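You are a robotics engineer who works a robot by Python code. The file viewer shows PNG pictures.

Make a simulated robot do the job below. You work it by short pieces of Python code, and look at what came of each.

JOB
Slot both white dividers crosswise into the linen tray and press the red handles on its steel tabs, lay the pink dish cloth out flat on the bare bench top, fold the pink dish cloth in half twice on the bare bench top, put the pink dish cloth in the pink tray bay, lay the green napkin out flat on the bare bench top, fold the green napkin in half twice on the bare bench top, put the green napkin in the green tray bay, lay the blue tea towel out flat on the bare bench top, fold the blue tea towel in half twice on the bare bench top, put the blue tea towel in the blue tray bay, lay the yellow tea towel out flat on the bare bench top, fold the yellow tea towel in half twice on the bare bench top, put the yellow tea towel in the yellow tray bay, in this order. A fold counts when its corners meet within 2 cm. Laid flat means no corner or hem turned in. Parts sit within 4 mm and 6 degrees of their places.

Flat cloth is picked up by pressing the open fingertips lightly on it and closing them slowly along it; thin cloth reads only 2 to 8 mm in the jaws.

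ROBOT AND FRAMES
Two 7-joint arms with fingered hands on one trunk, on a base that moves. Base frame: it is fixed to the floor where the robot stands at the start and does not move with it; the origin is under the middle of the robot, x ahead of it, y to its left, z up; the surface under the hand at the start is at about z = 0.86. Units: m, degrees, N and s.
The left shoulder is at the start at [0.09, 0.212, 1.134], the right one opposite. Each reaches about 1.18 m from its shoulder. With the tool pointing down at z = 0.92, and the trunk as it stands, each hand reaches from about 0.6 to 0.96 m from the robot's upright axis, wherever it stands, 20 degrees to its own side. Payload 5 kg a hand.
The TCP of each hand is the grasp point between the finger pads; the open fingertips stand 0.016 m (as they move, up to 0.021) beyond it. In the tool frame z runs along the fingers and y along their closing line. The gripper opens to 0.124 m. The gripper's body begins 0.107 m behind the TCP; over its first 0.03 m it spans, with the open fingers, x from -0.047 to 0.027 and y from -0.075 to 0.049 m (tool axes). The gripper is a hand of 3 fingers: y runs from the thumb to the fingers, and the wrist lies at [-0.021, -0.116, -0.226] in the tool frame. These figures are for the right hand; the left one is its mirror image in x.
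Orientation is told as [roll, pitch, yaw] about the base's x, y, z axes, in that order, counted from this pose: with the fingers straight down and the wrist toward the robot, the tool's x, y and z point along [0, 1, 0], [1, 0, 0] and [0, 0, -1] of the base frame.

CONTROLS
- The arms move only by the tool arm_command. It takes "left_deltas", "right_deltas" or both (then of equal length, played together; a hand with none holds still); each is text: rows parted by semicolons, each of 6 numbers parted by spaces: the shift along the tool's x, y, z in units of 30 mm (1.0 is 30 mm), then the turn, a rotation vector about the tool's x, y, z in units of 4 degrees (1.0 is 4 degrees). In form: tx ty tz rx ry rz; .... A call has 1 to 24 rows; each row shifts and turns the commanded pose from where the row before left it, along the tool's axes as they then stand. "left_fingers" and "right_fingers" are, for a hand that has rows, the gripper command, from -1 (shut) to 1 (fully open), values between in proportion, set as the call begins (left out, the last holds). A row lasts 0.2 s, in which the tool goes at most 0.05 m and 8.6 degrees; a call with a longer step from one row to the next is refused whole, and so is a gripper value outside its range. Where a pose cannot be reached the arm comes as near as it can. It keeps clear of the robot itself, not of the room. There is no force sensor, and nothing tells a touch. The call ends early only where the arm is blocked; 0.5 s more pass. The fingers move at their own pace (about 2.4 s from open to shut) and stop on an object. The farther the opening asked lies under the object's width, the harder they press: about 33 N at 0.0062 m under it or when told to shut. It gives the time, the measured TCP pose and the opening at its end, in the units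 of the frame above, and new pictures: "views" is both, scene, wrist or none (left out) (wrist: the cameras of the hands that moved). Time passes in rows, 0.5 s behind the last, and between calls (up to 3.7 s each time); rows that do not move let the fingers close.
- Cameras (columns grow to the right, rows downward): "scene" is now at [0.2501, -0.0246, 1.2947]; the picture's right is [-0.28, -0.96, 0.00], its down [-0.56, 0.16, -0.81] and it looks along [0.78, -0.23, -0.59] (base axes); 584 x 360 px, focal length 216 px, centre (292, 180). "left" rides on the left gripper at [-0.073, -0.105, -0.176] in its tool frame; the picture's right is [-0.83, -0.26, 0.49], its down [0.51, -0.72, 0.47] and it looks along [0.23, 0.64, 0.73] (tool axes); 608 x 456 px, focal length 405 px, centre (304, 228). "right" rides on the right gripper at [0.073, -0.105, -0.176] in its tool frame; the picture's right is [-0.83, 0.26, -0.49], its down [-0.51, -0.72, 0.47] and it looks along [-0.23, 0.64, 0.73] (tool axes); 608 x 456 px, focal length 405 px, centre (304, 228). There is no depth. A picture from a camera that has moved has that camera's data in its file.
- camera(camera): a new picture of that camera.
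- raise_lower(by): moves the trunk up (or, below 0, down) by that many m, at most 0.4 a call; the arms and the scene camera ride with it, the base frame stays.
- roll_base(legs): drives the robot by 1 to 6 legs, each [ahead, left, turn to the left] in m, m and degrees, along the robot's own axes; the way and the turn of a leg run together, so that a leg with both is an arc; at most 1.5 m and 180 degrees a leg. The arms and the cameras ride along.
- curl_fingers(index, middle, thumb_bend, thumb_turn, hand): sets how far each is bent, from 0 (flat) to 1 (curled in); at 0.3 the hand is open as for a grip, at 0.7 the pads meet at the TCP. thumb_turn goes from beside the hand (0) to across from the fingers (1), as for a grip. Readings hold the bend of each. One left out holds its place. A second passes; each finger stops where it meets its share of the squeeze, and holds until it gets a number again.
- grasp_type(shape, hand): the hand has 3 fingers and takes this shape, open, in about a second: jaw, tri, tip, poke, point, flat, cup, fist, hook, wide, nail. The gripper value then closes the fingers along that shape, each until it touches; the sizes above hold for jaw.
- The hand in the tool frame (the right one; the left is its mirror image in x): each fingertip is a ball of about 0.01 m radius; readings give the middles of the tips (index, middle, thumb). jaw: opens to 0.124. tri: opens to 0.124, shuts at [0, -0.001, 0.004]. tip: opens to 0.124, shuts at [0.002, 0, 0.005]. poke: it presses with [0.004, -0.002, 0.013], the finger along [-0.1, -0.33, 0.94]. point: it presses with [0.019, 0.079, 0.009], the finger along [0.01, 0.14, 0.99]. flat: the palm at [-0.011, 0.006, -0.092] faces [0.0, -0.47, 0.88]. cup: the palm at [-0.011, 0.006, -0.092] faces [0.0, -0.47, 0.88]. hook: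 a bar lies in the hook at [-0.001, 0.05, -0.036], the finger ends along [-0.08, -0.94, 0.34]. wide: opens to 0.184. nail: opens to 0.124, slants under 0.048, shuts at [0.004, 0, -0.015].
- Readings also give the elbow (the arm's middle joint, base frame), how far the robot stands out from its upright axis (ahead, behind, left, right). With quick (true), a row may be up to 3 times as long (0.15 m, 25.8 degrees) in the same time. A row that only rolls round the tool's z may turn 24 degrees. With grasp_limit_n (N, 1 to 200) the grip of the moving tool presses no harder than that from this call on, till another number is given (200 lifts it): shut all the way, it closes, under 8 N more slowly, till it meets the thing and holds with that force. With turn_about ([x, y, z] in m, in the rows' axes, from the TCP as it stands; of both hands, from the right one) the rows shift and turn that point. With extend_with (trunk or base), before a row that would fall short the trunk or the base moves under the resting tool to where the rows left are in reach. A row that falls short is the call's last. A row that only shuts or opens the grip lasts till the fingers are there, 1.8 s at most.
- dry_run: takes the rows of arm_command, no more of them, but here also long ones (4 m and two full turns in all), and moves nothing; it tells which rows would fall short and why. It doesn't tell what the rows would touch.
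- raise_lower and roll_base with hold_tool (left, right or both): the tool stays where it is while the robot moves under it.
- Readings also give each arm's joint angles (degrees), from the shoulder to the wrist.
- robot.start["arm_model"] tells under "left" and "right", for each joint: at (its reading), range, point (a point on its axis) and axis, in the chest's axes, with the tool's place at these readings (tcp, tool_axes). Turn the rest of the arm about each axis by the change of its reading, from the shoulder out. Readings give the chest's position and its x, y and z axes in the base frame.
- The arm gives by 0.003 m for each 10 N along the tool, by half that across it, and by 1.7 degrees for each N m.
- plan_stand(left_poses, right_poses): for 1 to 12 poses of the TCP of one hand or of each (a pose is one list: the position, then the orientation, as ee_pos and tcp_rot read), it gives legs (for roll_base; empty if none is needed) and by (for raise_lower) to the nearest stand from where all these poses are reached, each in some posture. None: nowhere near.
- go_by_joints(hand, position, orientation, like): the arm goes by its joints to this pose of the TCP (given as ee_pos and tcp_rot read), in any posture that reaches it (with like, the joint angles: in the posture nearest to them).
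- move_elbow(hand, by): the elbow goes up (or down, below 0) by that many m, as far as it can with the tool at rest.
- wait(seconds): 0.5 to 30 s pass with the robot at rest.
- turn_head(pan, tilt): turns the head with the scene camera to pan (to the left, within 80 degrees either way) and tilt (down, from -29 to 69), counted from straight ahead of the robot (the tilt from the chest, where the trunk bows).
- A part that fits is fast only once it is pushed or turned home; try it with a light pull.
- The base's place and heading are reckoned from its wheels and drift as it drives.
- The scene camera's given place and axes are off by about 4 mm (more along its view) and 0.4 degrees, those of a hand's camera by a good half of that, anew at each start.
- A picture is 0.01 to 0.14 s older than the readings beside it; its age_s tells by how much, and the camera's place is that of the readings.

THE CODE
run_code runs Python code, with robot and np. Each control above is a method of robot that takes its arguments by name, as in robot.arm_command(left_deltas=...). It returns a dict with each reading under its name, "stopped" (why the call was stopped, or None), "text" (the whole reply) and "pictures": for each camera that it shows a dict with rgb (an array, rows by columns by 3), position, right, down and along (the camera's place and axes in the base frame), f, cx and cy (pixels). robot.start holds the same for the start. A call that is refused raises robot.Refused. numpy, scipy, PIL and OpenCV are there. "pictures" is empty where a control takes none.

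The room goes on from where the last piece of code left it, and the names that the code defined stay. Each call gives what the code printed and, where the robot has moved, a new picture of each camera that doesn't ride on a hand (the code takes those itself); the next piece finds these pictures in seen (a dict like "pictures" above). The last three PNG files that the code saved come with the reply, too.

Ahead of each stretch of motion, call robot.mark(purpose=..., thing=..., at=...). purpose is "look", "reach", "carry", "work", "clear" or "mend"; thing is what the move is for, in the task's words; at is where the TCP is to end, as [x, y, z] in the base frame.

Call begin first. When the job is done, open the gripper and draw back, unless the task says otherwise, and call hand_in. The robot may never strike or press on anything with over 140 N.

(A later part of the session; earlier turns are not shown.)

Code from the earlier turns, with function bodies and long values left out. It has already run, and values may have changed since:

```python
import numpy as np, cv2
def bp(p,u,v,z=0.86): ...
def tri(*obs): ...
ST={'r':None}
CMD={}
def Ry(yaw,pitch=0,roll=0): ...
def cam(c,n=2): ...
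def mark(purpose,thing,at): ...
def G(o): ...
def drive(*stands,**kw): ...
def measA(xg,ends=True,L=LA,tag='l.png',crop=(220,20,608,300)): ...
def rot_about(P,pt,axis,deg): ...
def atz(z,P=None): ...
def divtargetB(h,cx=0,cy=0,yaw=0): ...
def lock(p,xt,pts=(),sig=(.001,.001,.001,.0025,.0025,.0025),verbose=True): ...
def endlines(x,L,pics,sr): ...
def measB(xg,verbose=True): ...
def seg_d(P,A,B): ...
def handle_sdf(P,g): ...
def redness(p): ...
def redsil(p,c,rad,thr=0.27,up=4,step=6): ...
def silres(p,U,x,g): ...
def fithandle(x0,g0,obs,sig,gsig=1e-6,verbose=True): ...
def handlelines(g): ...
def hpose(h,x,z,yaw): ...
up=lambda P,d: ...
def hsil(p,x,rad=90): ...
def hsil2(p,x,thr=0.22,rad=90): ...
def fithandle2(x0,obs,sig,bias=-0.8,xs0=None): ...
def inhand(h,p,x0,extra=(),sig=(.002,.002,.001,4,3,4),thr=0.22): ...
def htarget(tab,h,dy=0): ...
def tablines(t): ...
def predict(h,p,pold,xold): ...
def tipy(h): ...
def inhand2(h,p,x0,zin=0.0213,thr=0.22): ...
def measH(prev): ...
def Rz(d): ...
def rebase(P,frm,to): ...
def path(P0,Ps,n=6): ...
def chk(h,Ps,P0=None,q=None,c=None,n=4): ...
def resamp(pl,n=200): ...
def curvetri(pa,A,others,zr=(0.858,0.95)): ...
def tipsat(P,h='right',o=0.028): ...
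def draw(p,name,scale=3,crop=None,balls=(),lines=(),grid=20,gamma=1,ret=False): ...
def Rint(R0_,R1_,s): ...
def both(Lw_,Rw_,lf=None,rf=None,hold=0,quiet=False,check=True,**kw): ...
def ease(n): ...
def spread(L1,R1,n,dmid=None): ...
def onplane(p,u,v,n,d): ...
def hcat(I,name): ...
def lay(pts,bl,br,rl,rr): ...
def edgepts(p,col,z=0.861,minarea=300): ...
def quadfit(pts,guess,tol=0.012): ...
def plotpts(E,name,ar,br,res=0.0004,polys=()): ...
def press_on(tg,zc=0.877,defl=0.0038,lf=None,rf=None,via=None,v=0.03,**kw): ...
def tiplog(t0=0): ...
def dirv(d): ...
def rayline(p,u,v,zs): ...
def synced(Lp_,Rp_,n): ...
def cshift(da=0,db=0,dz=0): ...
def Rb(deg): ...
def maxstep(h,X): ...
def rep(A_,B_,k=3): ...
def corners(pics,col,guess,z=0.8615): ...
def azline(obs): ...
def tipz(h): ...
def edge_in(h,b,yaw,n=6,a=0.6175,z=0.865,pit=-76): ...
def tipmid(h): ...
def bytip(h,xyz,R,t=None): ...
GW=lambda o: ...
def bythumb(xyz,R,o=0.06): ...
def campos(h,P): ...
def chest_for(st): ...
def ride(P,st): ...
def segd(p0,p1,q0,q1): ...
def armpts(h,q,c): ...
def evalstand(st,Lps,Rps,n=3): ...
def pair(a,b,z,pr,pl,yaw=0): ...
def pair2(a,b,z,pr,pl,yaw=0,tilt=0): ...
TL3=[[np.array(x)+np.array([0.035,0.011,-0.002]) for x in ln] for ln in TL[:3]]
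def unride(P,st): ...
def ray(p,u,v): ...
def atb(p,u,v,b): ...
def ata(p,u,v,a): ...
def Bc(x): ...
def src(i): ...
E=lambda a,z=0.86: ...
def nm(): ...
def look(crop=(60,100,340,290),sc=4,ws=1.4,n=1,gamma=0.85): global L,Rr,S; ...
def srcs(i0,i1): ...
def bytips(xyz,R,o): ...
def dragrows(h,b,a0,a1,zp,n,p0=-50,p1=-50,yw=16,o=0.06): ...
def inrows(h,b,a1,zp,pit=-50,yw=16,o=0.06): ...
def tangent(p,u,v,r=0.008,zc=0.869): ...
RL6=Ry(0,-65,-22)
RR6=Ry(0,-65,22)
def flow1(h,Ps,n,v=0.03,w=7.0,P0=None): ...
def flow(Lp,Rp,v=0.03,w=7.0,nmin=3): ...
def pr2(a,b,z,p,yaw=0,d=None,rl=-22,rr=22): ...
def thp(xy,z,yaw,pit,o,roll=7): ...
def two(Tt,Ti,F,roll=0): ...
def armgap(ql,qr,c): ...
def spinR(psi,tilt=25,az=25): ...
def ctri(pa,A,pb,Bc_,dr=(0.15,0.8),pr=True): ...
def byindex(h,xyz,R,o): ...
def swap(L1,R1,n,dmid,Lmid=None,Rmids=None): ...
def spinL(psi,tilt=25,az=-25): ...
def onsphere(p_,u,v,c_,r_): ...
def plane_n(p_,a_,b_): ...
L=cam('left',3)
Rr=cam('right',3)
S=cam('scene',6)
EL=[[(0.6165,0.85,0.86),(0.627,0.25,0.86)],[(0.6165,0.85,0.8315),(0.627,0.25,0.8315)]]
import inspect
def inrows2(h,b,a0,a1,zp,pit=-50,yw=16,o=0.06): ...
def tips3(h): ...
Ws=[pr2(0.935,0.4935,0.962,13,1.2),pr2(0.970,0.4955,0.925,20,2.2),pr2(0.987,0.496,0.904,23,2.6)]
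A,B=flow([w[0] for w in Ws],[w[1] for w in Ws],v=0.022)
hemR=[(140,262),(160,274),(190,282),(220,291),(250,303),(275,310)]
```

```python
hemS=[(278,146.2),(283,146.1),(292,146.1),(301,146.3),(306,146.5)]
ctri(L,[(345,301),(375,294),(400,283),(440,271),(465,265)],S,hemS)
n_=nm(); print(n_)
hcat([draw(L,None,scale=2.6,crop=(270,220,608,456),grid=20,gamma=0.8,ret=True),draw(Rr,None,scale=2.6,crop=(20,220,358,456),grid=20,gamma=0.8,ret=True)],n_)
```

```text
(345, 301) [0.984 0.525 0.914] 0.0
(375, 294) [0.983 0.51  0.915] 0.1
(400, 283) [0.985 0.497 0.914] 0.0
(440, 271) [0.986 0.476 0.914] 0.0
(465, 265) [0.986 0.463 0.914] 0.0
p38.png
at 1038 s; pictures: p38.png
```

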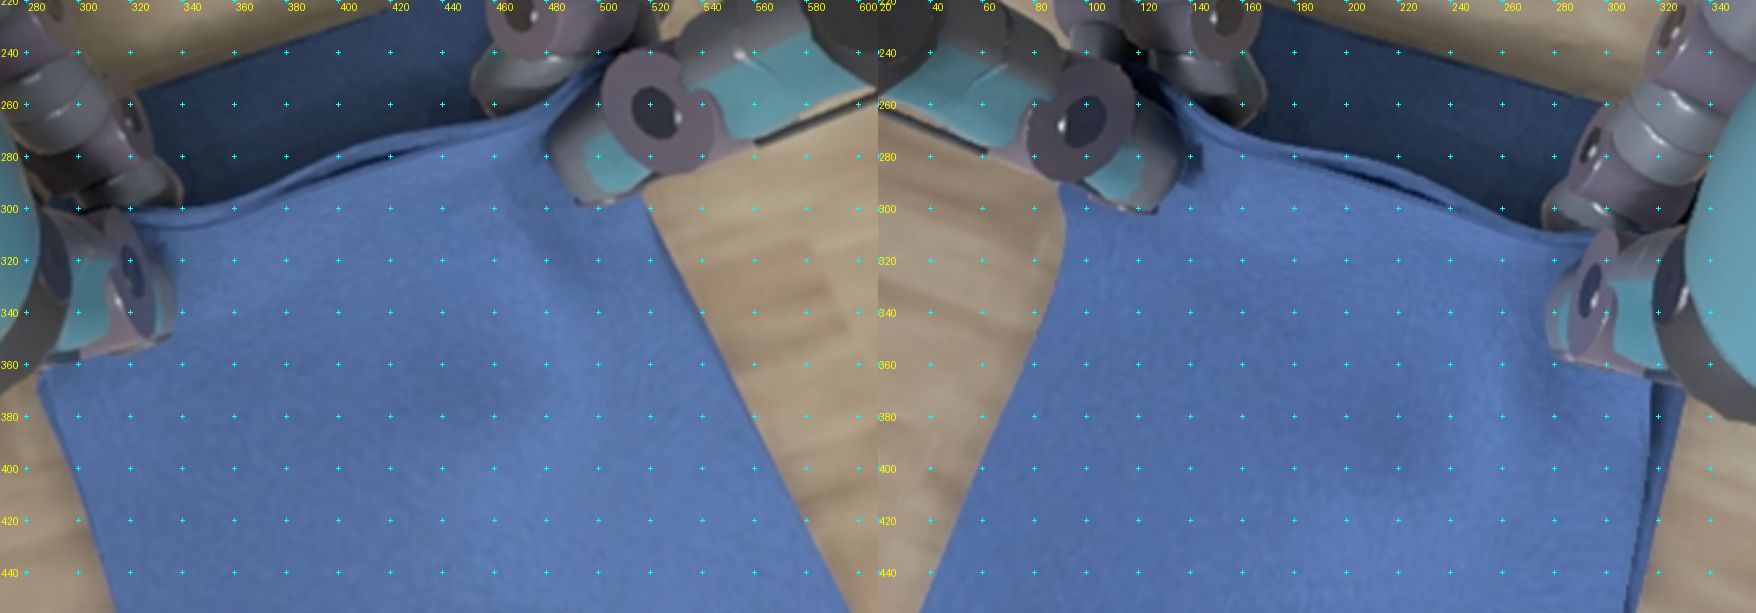

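```python
print('right side of top half')
ctri(Rr,[(317.5,370),(316,390),(313,415),(307,452)],L,[(510,283),(519,300),(538,336),(560,382),(580,420),(597,455)])
print('bottom right',[np.round(bp(Rr,u,v,0.866),4).tolist() for u,v in [(331,373),(322,410),(311,454)]])
print('left side')
ctri(L,[(284.5,364),(293,388),(303,415),(315,454)],Rr,[(89,290),(92,305),(89,328),(75,365),(56,410),(36,455)])
print('bottom left at far', 0.5703, 'at .9366',0.563)
```

```text
right side of top half
(317.5, 370) [0.964 0.424 0.874] 0.3
(316, 390) [0.953 0.421 0.871] 0.2
(313, 415) [0.94  0.418 0.867] 0.3
(307, 452) [0.92  0.414 0.862] 0.2
bottom right [[0.9647, 0.4154, 0.866], [0.9438, 0.4139, 0.866], [0.9203, 0.4124, 0.866]]
left side
(284.5, 364) [0.963 0.564 0.884] 3.8
(293, 388) [0.949 0.563 0.869] 0.3
(303, 415) [0.933 0.562 0.863] 0.3
(315, 454) [0.912 0.56  0.862] 0.2
bottom left at far 0.5703 at .9366 0.563
at 1038 s; pictures: none, as the robot has not moved
```

```python
L0,R0=CMD['left'],CMD['right']
A=[(L0[0]+np.array([0.017,0.001,-0.003])*s,Ry(2.6,23-2*s,-22)) for s in (0.35,0.8,1)]
B=[(R0[0]+np.array([0.020,-0.001,-0.002])*s,Ry(2.6,23-3*s,22)) for s in (0.35,0.8,1)]
rep(A,B)
r=both(A,B,quiet=True)
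if r is not None:
    mark('clear','blue tea towel',[1.0,0.41,0.96])
    L0,R0=CMD['left'],CMD['right']
    seq=[((0,0,0),20),((0,0,0),20),((0,0,0),19),((0,0,0.001),17),((0,0,0.002),15),((0.002,0.001,0.005),13),((0.004,0.006,0.016),11),((0.003,0.016,0.034),8),((-0.004,0.028,0.056),4)]
    r=both([(L0[0]+np.array(d),Ry(2.6,p,-22)) for d,p in seq],[(R0[0]+np.array(d)*[1,-1,1],Ry(2.6,p,22)) for d,p in seq],lf=GW(0.085),rf=G(0.085))
    look(crop=(230,110,350,210),sc=8,n=2)
    Q3=corners([S,L,Rr],'blue',[(0.785,0.553),(0.788,0.407),(1.033,0.424),(1.025,0.57)],z=0.866)
```

```text
left step (np.float64(0.008), np.float64(0.9)) [[124, 23, -92, 45, 102, -67, 34], [124, 22, -92, 42, 101, -66, 32]] e 0.0002
right step (np.float64(0.009), np.float64(1.3)) [[119, 7, -73, 34, 84, -73, 32], [119, 6, -73, 30, 84, -71, 30]] e 0.0001
t 1041.8 stopped: None base [-0.0145  0.4204 -0.1   ] chest z 1.1447
  left [0.9946 0.5754 0.9577] [-22.1   4.    2.5] open 0.0846 elb [0.49 0.87 1.17] q [129  34 -95  66  91 -51  43] err [-3.1 -1.2  0.7]
  right [1.0044 0.4163 0.9614] [21.9  4.1  2.5] open 0.0839 elb [0.54 0.08 1.11] q [119  20 -75  58  75 -61  43] err [-1.   0.9  3.4]
[[0.7851, 0.5485], [0.788, 0.4062], [1.0409, 0.4208], [1.0262, 0.5689]] [np.int64(0), np.int64(236), np.int64(342), np.int64(264)] sides [0.142 0.253 0.149 0.242]
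at 1042 s; pictures: scene, p39.png, p0.png
```

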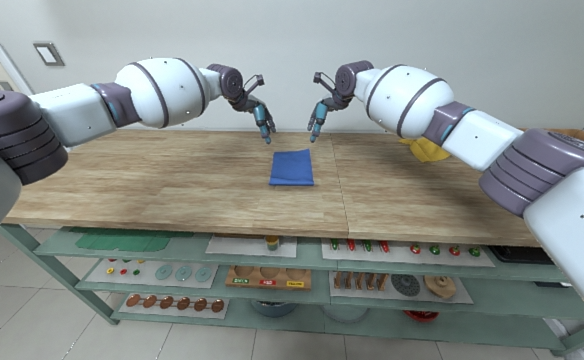

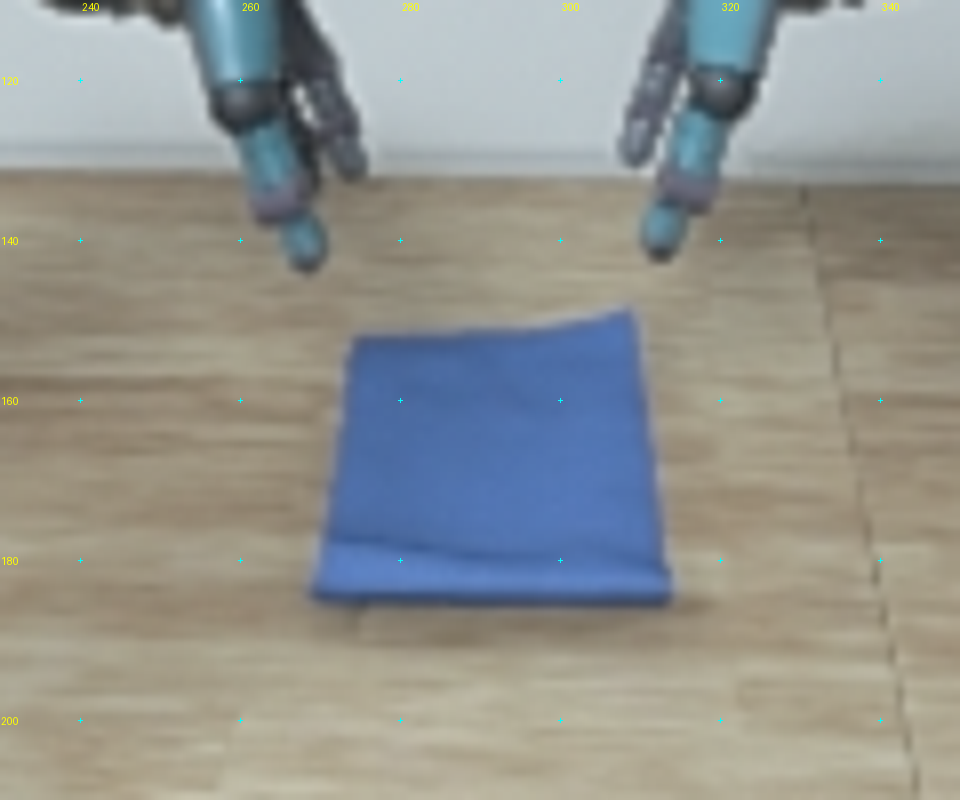

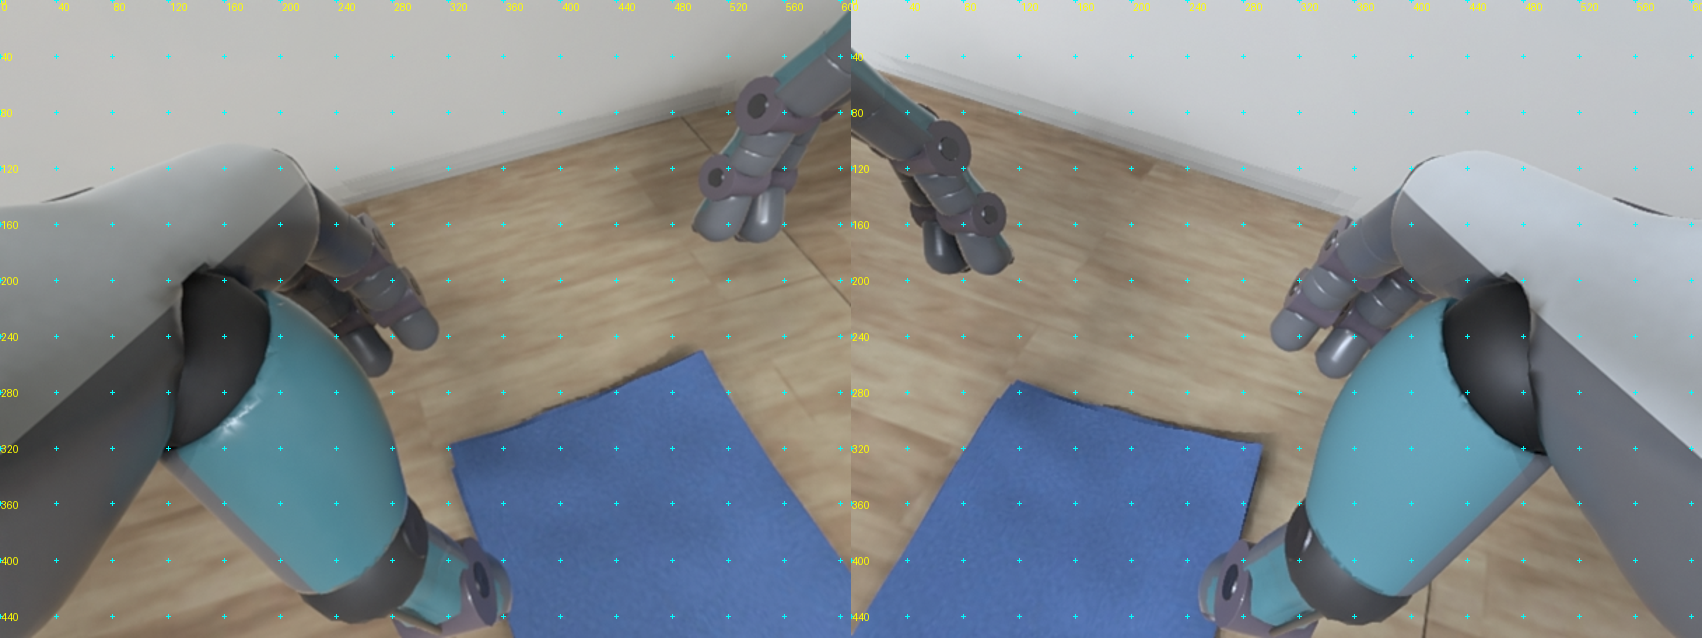

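```python
Lq=cam('left',4); Rq=cam('right',4)
hcat([draw(Lq,None,scale=10,crop=(305,295,375,365),grid=10,gamma=0.75,ret=True),draw(Rq,None,scale=10,crop=(85,255,155,325),grid=10,gamma=0.75,ret=True)],nm())
print('top FL',np.round(tri((Lq,322,317.5),(Rq,118.5,271.5)),4) if True else '')
print('top FR',np.round(tri((Lq,501,250.5),(Rq,293,317.5)),4))
```

```text
Traceback (most recent call last):
  File "code491", line 3, in <module>
    print('top FL',np.round(tri((Lq,322,317.5),(Rq,118.5,271.5)),4) if True else '')
                   ~~~~~~~~^^^^^^^^^^^^^^^^^^^^^^^^^^^^^^^^^^^^^^^^
ValueError: setting an array element with a sequence. The requested array has an inhomogeneous shape after 1 dimensions. The detected shape was (2,) + inhomogeneous part.
at 1042 s; pictures: p1.png
```

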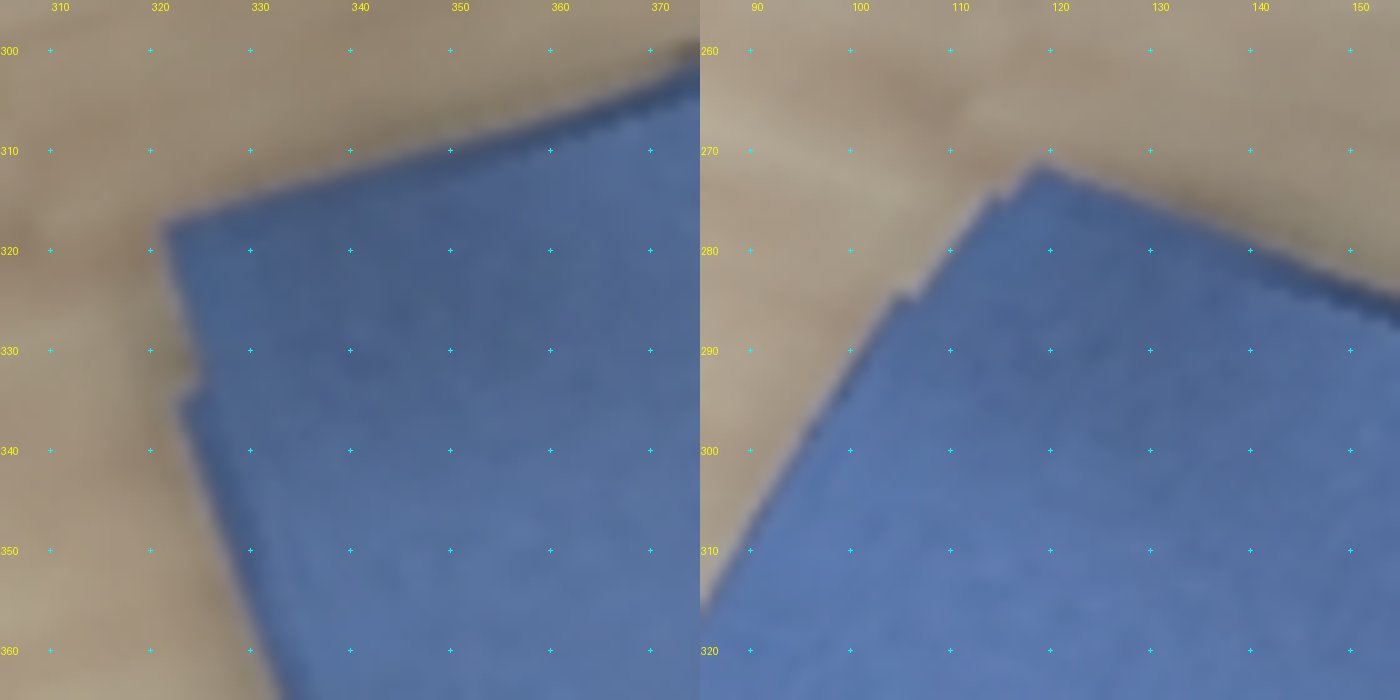

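```python
print('top FL',tri((Lq,321.2,317.5),(Rq,119,271.2)))
print('low FL',tri((Lq,322.7,335),(Rq,104.8,284.5)))
for z in (0.863,0.867): print(z,np.round(bp(Lq,321.2,317.5,z+0.004),4),np.round(bp(Lq,322.7,335,z),4),np.round(bp(Rq,119,271.2,z+0.004),4),np.round(bp(Rq,114,274.5,z+0.004),4),np.round(bp(Rq,104.8,284.5,z),4))
print('top FR',tri((Lq,501,250.5),(Rq,293,317.5)))
print('crease',[tangent(S,u,v,0.01,0.871).tolist() for u,v in [(269.5,185.3),(290,185.5),(313,185.5)]])
```

```text
top FL (array([1.0313, 0.5667, 0.8605]), [array([0.4, 1.2]), array([ 0.4, -1.1])])
low FL (array([1.0169, 0.5691, 0.8621]), [array([0.5, 1.4]), array([ 0.5, -1.3])])
0.863 [1.0295 0.5669 0.867 ] [1.0177 0.5692 0.863 ] [1.0278 0.5631 0.867 ] [1.0239 0.5649 0.867 ] [1.0155 0.5683 0.863 ]
0.867 [1.0278 0.567  0.871 ] [1.0162 0.5692 0.867 ] [1.0262 0.561  0.871 ] [1.0224 0.5628 0.871 ] [1.0141 0.5662 0.867 ]
top FR (array([1.0374, 0.4241, 0.878 ]), [array([0.5, 1.1]), array([ 0.3, -1.2])])
crease [[0.7963, 0.5516], [0.7997, 0.4839], [0.8047, 0.4083]]
at 1042 s; pictures: none, as the robot has not moved
```

```python
mark('reach','blue tea towel',[0.905,0.487,0.877])
Rl=Ry(3.5,-0.8,0); tgt=np.array([0.905,0.487])
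P0=CMD['left']; T1=np.r_[tgt,0.897]
Rp=[(np.array([0.80,0.30,0.985]),Ry(0,-18,22)),(np.array([0.635,0.25,0.925]),Ry(0,-48,22))]
_,B=synced(None,Rp,13)
A=[(P0[0]*(1-s)+T1*s+[0,0,0.015*np.sin(np.pi*s)],Rint(P0[1],Rl,s)) for s in np.r_[0,0.0,0.0,ease(10)]]
rep(A,B,6); print([round(float(np.linalg.norm(campos('left',x)-campos('right',y))),3) for x,y in zip(A,B)])
r=both(A,B,lf=GW(0.055),rf=G(0.06),quiet=True)
print(np.round(tipz('left'),4).tolist())
mark('work','blue tea towel',[0.706,0.48,0.876])
P0=CMD['left']; zp=0.8755; T1=np.array([0.706,0.482,zp]); R1=Ry(1.2,-0.8,0)
A=[(np.r_[P0[0][:2],0.884],P0[1]),(np.r_[P0[0][:2],zp],P0[1])]+[(np.r_[P0[0][:2],zp]*(1-s)+T1*s,Rint(P0[1],R1,s)) for s in ease(11)]
r=both(A,None); print(np.round(tipz('left'),4).tolist())
look(crop=(230,150,350,250),sc=8,n=2)
```

```text
left step (np.float64(0.018), np.float64(2.8)) [[129, 34, -95, 65, 91, -51, 43], [133, 34, -101, 75, 80, -53, 55], [135, 29, -108, 86, 64, -61, 72], [135, 29, -108, 86, 64, -61, 72]] e 0.0001
right step (np.float64(0.039), np.float64(6.2)) [[119, 24, -75, 65, 73, -60, 46], [113, 54, -75, 114, 46, -54, 74], [81, 74, -72, 141, -26, -49, 110], [81, 74, -72, 141, -26, -49, 110]] e 0.0001
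[0.169, 0.188, 0.215, 0.236, 0.257, 0.278, 0.298, 0.323, 0.348, 0.371, 0.391, 0.408, 0.421]
[[0.941, 0.479, 0.8938], [0.9389, 0.5039, 0.894], [0.8658, 0.4833, 0.8949]]
t 1048.6 stopped: None base [-0.0145  0.4203 -0.1   ] chest z 1.1447
  left [0.7047 0.484  0.8786] [-0.1 -0.8  1.1] open 0.0546 elb [0.46 0.91 1.22] q [ 138   40 -111  120   54  -71   91] err [-1.3  2.   3.1]
  right [0.6359 0.2474 0.9268] [ 22.2 -47.9  -0.3] open 0.0594 elb [ 0.2  -0.24  1.03] q [ 81  75 -71 141 -26 -49 110] err [ 0.9 -2.6  1.8]
[[0.7416, 0.4758, 0.8738], [0.7424, 0.501, 0.8741], [0.6681, 0.4831, 0.8746]]
at 1049 s; pictures: scene, p2.png, p3.png
```

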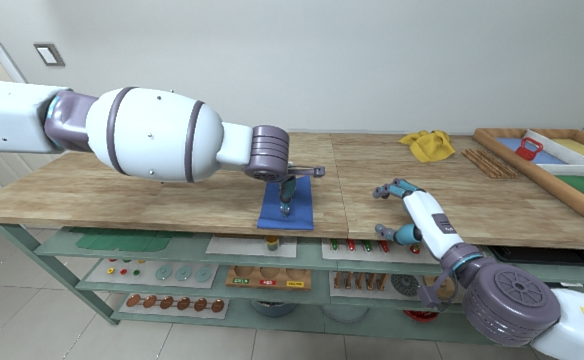

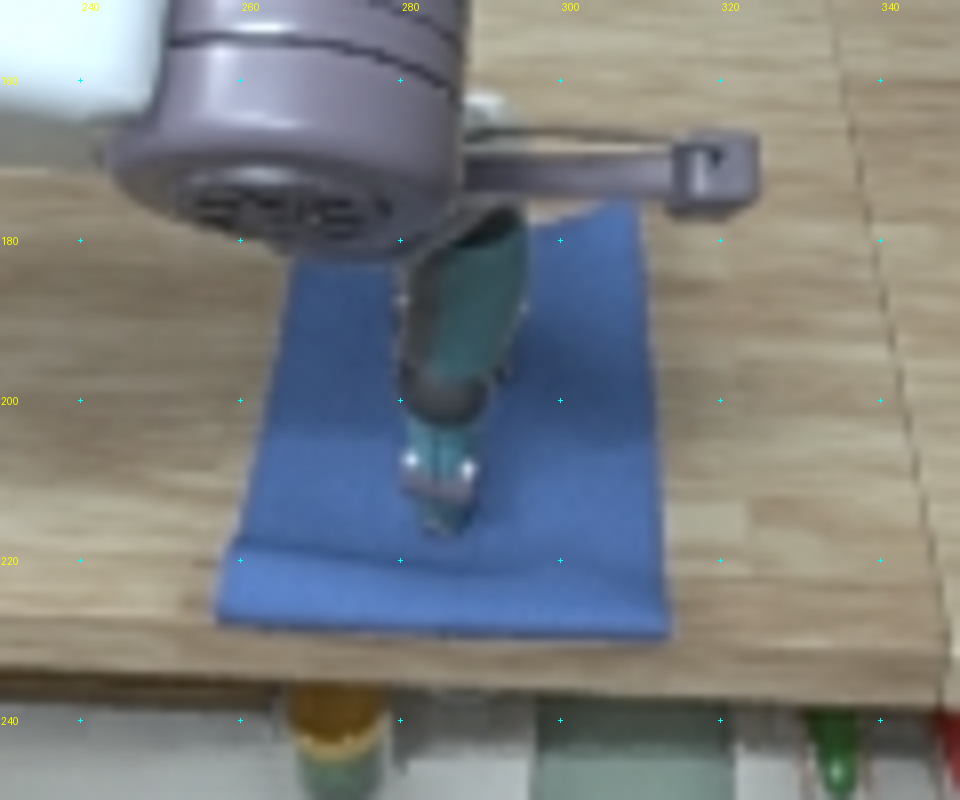

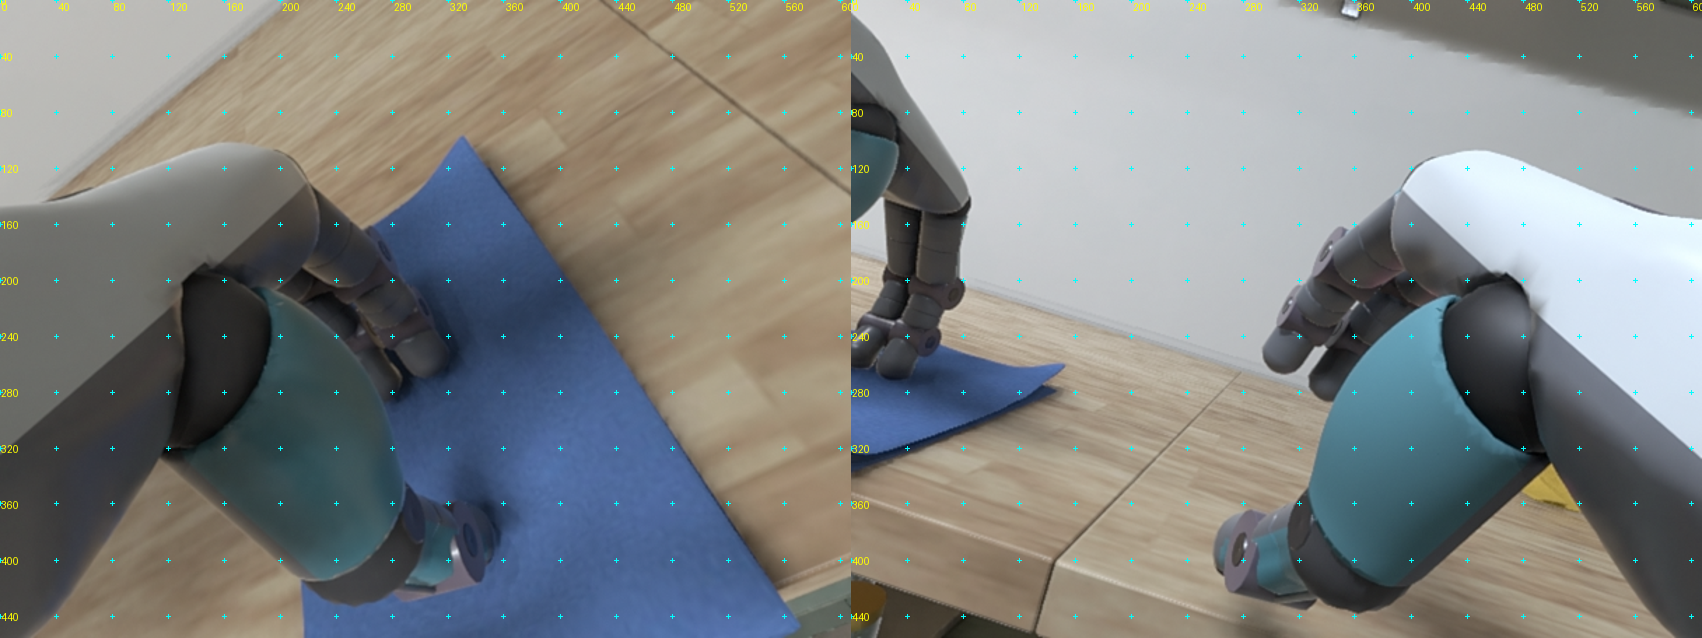

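```python
print('crease',[tangent(S,u,v,0.01,0.871).tolist() for u,v in [(257.3,227.8),(285,229),(313.6,229.6)]])
print(np.round(bp(L,571,447,0.872),4))
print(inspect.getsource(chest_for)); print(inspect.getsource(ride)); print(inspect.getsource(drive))
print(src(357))
print(TL3)
```

```text
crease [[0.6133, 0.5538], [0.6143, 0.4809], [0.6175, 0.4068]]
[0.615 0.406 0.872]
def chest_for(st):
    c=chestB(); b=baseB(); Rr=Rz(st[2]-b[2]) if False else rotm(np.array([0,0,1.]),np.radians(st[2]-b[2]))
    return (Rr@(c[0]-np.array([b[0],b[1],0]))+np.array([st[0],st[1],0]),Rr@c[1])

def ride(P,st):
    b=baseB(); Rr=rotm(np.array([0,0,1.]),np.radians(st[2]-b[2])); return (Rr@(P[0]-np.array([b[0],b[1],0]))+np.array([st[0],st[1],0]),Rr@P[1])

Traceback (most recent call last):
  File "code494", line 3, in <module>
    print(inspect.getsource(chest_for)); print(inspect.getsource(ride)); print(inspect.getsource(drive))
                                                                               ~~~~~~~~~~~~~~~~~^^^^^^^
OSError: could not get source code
at 1049 s; pictures: none, as the robot has not moved
```

```python
Rq=cam('right',4)
draw(Rq,nm(),scale=7,crop=(0,225,170,345),grid=10,gamma=0.7)
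print('top FR',tri((L,331,98),(Rq,152,260),(S,309,175.3)))
print('low FR',[np.round(bp(Rq,146,279,z),4).tolist() for z in (0.862,0.865,0.868)])
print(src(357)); print(TL3)
```

```text
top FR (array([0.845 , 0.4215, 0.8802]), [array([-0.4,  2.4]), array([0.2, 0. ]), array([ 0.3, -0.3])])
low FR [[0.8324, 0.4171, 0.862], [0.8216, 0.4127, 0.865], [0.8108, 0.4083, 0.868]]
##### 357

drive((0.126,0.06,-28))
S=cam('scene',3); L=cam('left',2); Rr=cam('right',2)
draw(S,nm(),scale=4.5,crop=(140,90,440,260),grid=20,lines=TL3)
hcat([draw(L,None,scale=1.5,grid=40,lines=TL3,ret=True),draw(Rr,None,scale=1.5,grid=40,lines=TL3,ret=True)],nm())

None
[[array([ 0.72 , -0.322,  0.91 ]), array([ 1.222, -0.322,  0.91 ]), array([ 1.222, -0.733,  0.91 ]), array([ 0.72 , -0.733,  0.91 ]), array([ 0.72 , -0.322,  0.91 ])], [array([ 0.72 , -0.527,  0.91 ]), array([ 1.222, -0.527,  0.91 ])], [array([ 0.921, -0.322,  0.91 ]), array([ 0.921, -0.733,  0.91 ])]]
at 1049 s; pictures: p4.png
```

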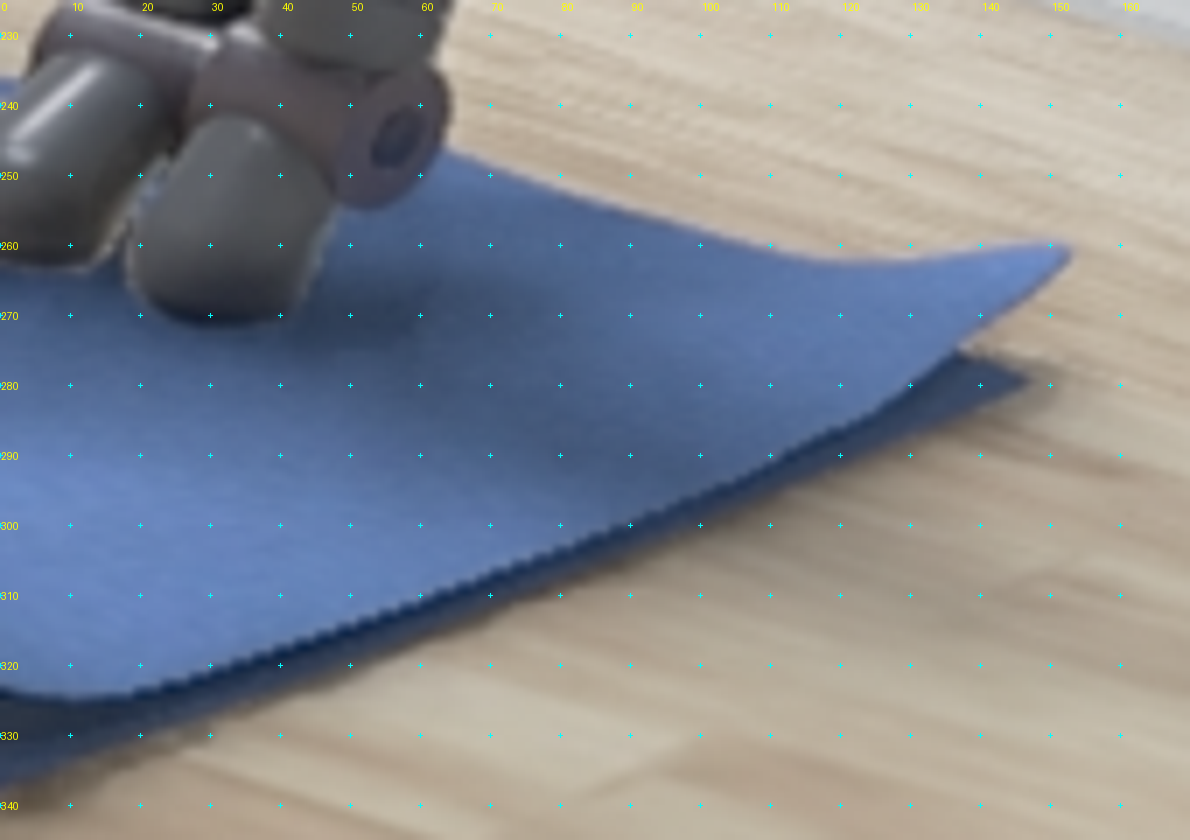

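```python
P0=CMD['left']
A=[(P0[0]+np.array([-0.020*s,0.0,0]),P0[1]) for s in (0.35,0.8,1.0,1.0)]
A+=[(A[-1][0]+[da,0,dz_],A[-1][1]) for da,dz_ in ((0,0.010),(-0.002,0.028))]
r=both(A,None,quiet=True)
S=cam('scene',3)
draw(S,nm(),scale=8,crop=(230,160,350,260),grid=10,lines=EL)
Lp=[(np.array([0.675,0.51,0.94]),Ry(2,-28,-12)),(np.array([0.638,0.535,0.945]),Ry(0,-57,-22)),(np.array([0.597,0.535,0.915]),Ry(0,-69,-24)),bythumb([0.571,0.531,0.838],Ry(0,-68,-23))]
Rp=[(np.array([0.62,0.31,0.92]),Ry(0,-54,22)),(np.array([0.599,0.38,0.90]),Ry(0,-61,22)),bythumb([0.572,0.428,0.838],RR6)]
A,B=flow(Lp,Rp,v=0.025)
A+=[bythumb([0.585,0.531,0.832],RL6),bythumb([0.600,0.531,0.832],RL6)]
B+=[bythumb([0.587,0.430,0.831],RR6),bythumb([0.602,0.430,0.831],RR6)]
rep(A,B,20)
print([np.round(tipsat(P,'left',0.06)[2][[0,2]],3).tolist() for P in A])
print([np.round(tipsat(P,'right',0.06)[2],3).tolist() for P in B])
```

```text
left step (np.float64(0.022), np.float64(6.7)) [[140, 42, -110, 125, 53, -73, 94], [108, 60, -121, 135, -61, -76, 128]] e 0.0002
right step (np.float64(0.017), np.float64(1.4)) [[80, 73, -71, 142, -27, -50, 109], [71, 46, -79, 133, -59, -64, 103]] e 0.0002
[[0.642, 0.902], [0.642, 0.905], [0.641, 0.908], [0.641, 0.911], [0.64, 0.915], [0.64, 0.918], [0.64, 0.921], [0.638, 0.922], [0.634, 0.92], [0.626, 0.915], [0.613, 0.906], [0.598, 0.893], [0.586, 0.878], [0.578, 0.863], [0.574, 0.849], [0.571, 0.838], [0.585, 0.832], [0.6, 0.832]]
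[[0.608, 0.258, 0.892], [0.607, 0.267, 0.891], [0.605, 0.277, 0.89], [0.603, 0.289, 0.889], [0.6, 0.302, 0.887], [0.597, 0.315, 0.884], [0.594, 0.329, 0.881], [0.591, 0.343, 0.877], [0.587, 0.357, 0.873], [0.584, 0.37, 0.868], [0.581, 0.383, 0.862], [0.579, 0.394, 0.856], [0.576, 0.405, 0.851], [0.575, 0.414, 0.846], [0.573, 0.422, 0.841], [0.572, 0.428, 0.838], [0.587, 0.43, 0.831], [0.602, 0.43, 0.831]]
at 1051 s; pictures: scene, p5.png
```

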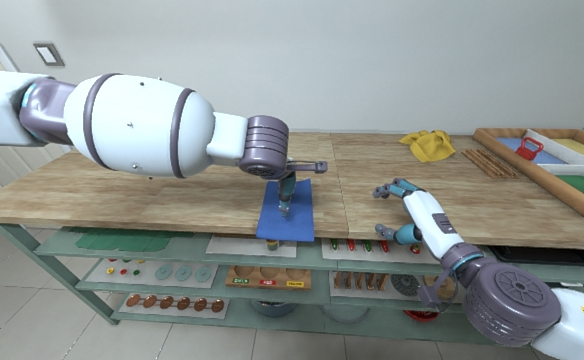

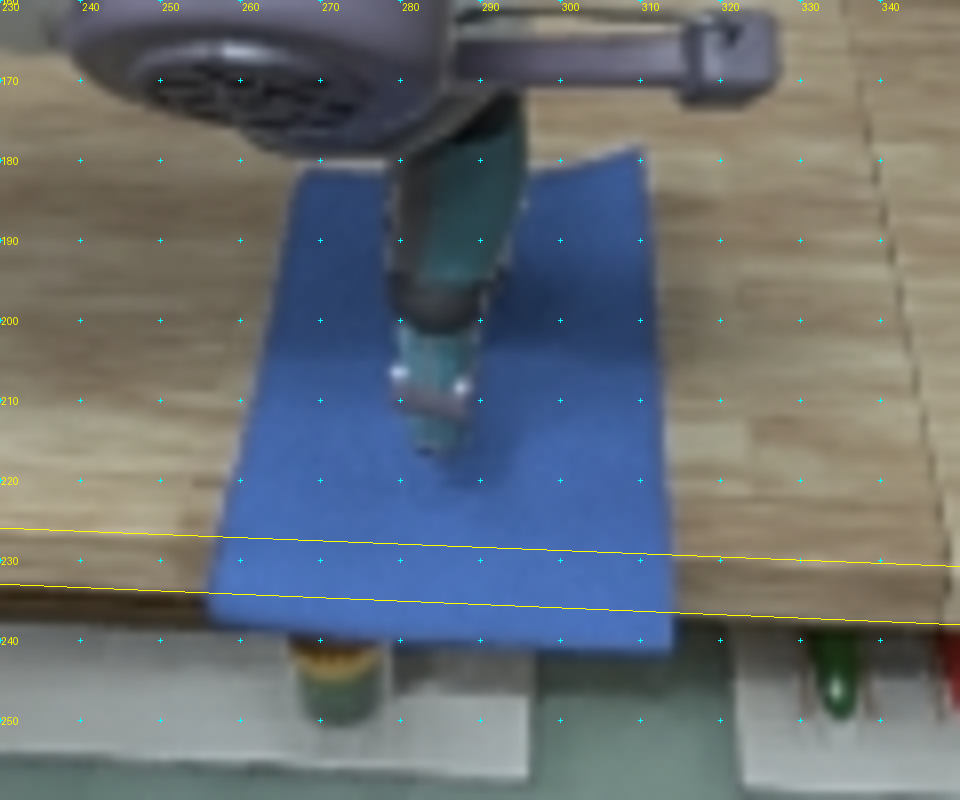

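```python
for a_ in (0.595,0.600,0.605): print(a_,np.round(ata(S,256.5,237.6,a_),4),np.round(ata(S,314,242,a_),4))
Rq=cam('right',3); Lq=cam('left',2)
hcat([draw(Lq,None,scale=1.4,grid=40,lines=EL,ret=True),draw(Rq,None,scale=1.4,grid=40,lines=EL,ret=True)],nm())
```

```text
0.595 [0.595  0.5531 0.8503] [0.595  0.4052 0.846 ]
0.6 [0.6    0.5548 0.844 ] [0.6    0.4049 0.8396]
0.605 [0.605  0.5565 0.8377] [0.605  0.4045 0.8332]
at 1051 s; pictures: p6.png
```

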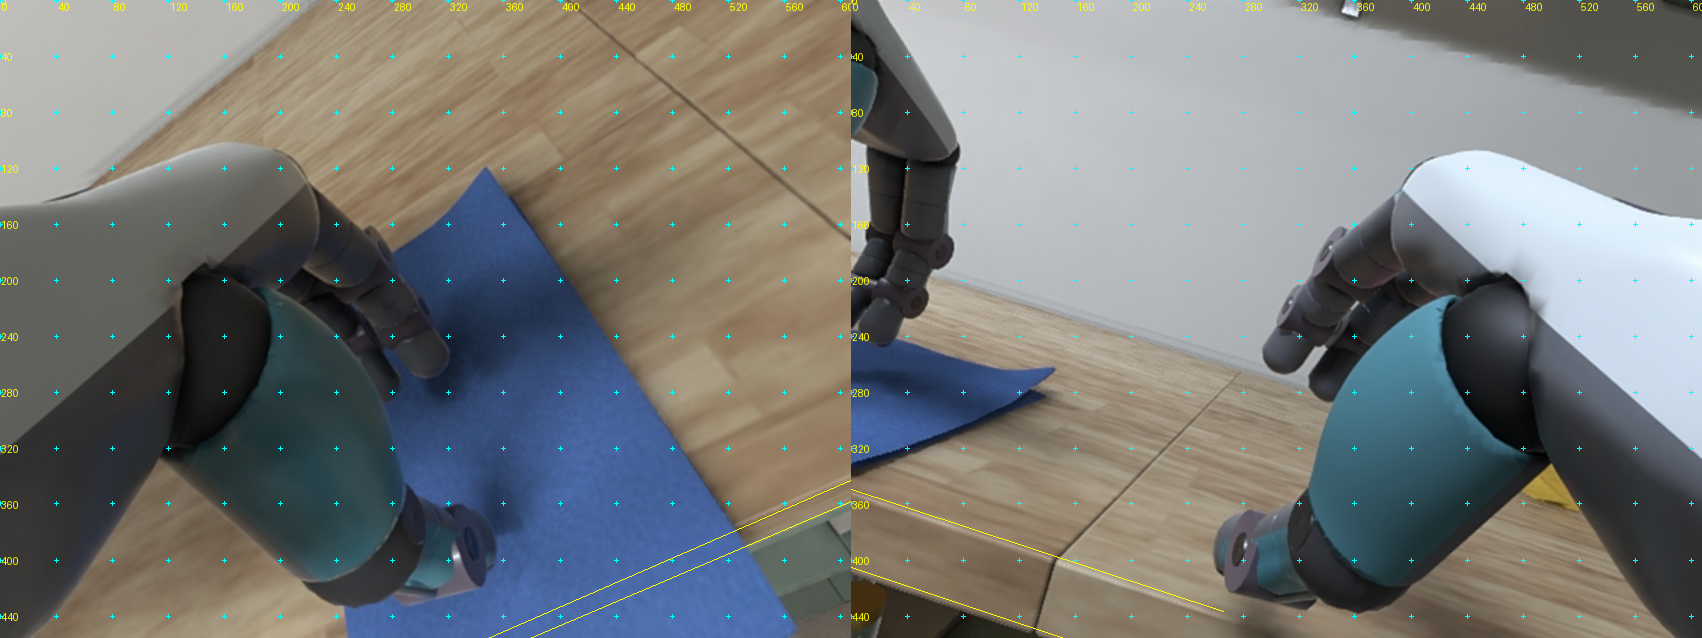

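```python
Lp=[(np.array([0.675,0.51,0.94]),Ry(2,-28,-12)),(np.array([0.638,0.535,0.945]),Ry(0,-57,-22)),(np.array([0.595,0.535,0.913]),Ry(0,-69,-24)),bythumb([0.570,0.532,0.834],Ry(0,-68,-23))]
Rp=[(np.array([0.62,0.31,0.92]),Ry(0,-54,22)),(np.array([0.597,0.38,0.895]),Ry(0,-61,22)),bythumb([0.570,0.428,0.830],RR6)]
A,B=flow(Lp,Rp,v=0.025)
A+=[bythumb([0.584,0.532,0.827],RL6),bythumb([0.600,0.532,0.827],RL6)]
B+=[bythumb([0.586,0.430,0.823],RR6),bythumb([0.601,0.430,0.823],RR6)]
rep(A,B,20)
mark('reach','blue tea towel',A[-1][0])
r=both(A,B,lf=GW(0.06))
for h in ('left','right'): print(h,np.round(tipz(h),4).tolist())
look(crop=(220,170,350,270),sc=7,n=2)
```

```text
left step (np.float64(0.022), np.float64(6.8)) [[140, 42, -110, 125, 53, -73, 94], [108, 60, -121, 135, -62, -76, 128]] e 0.0
right step (np.float64(0.018), np.float64(1.4)) [[80, 73, -71, 142, -27, -50, 109], [71, 46, -80, 132, -60, -64, 104]] e 0.0002
t 1055.4 stopped: None base [-0.0146  0.4203 -0.1   ] chest z 1.1466
  left [0.6136 0.5343 0.8675] [-21.5 -65.1  -0.5] open 0.0586 elb [0.33 1.04 1.04] q [ 107   60 -120  135  -62  -76  128] err [-1.2  1.2  2.2]
  right [0.6162 0.4279 0.8627] [ 22.1 -64.7  -0.4] open 0.0594 elb [ 0.3  -0.11  0.85] q [ 71  46 -80 132 -59 -64 104] err [ 0.4 -1.   1.4]
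left [[0.6308, 0.5234, 0.9025], [0.6397, 0.5471, 0.8986], [0.6001, 0.533, 0.8288]]
right [[0.6344, 0.4382, 0.8977], [0.642, 0.4153, 0.8937], [0.6013, 0.4287, 0.8245]]
at 1055 s; pictures: scene, p7.png, p8.png
```

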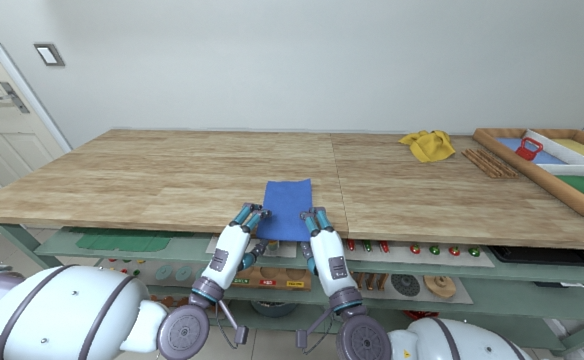

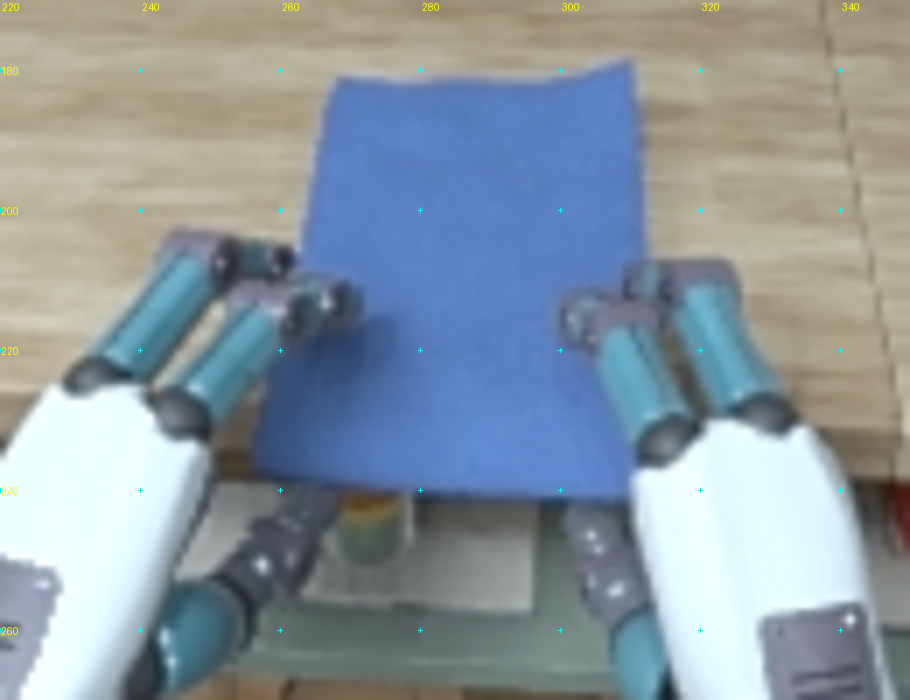

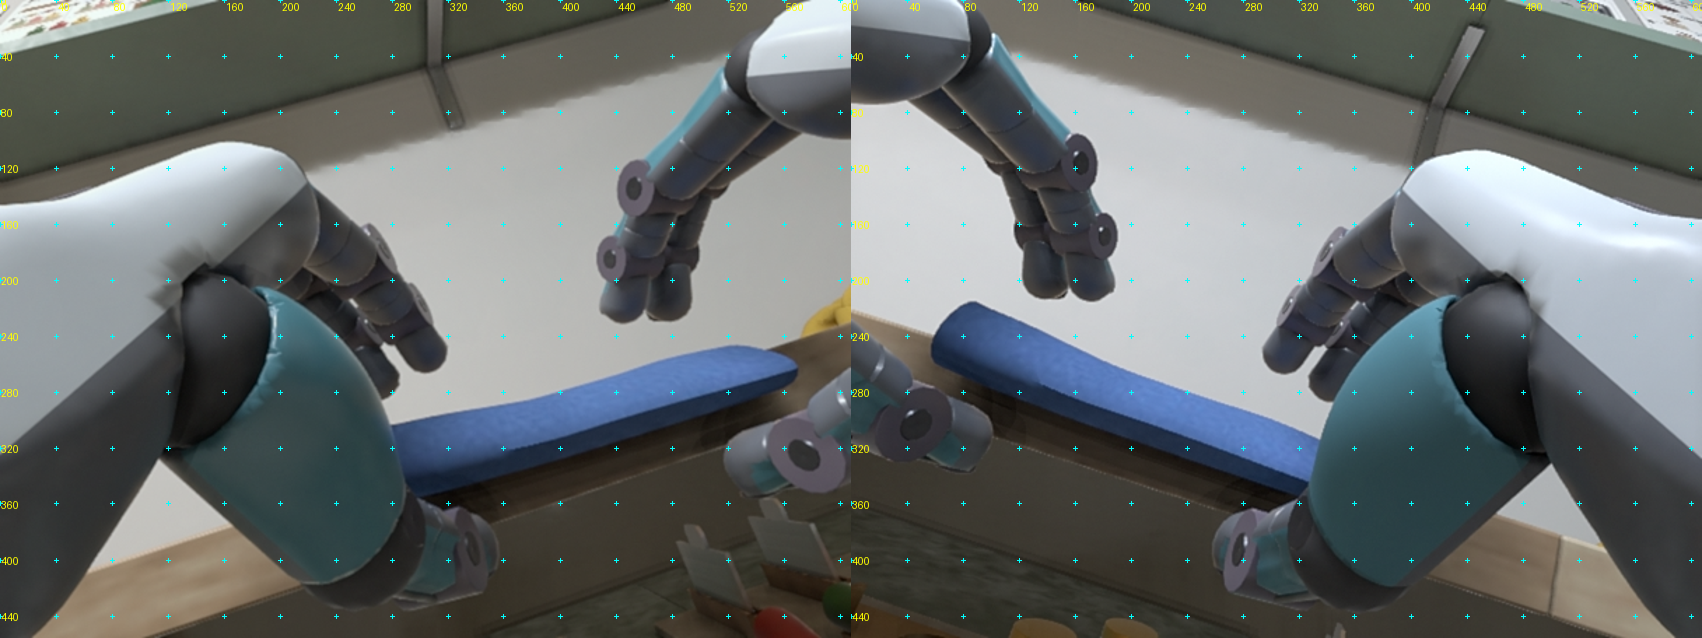

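```python
L0,R0=CMD['left'],CMD['right']
A=[(L0[0]+[da,-0.002,dz],L0[1]) for da,dz in [(0.002,0.002),(0.002,0.003),(0.001,0.003),(0.0,0.003),(-0.001,0.003),(-0.002,0.004),(-0.002,0.004),(-0.003,0.005),(-0.003,0.006)]]
B=[(R0[0]+[da,0,dz],R0[1]) for da,dz in [(0.002,0.004),(0.002,0.006),(0.001,0.007),(0.0,0.007),(-0.001,0.007),(-0.002,0.008),(-0.002,0.008),(-0.003,0.009),(-0.003,0.010)]]
r=both(A,B,lf=-1,rf=-1,grasp_limit_n=12)
for h in ('left','right'): print(h,np.round(tipz(h),4).tolist(),ST['r'][h+'_bend'])
DB=CMD['left'][0][1]-CMD['right'][0][1]; print(DB)
look(crop=(220,160,350,260),sc=7,n=2)
```

```text
t 1057.7 stopped: None base [-0.0145  0.4204 -0.1   ] chest z 1.1463
  left [0.6108 0.5338 0.8708] [-21.5 -65.1  -0.5] open 0.0001 elb [0.33 1.03 1.04] q [ 108   60 -121  136  -62  -76  127] err [-1.   2.6 -0.5]
  right [0.6132 0.427  0.8735] [ 22.1 -64.7  -0.4] open 0.0043 elb [ 0.3  -0.11  0.86] q [ 71  46 -79 134 -58 -65 102] err [ 0.4 -1.8  2.2]
left [[0.6156, 0.5231, 0.876], [0.6254, 0.5459, 0.8745], [0.6085, 0.5319, 0.8547]] [0.67, 0.69, 0.7, 1.0]
right [[0.6201, 0.4375, 0.8826], [0.6271, 0.4145, 0.8772], [0.6084, 0.428, 0.8506]] [0.67, 0.7, 0.67, 1.0]
0.10224763956049554
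at 1059 s; pictures: scene, p9.png, p10.png
```

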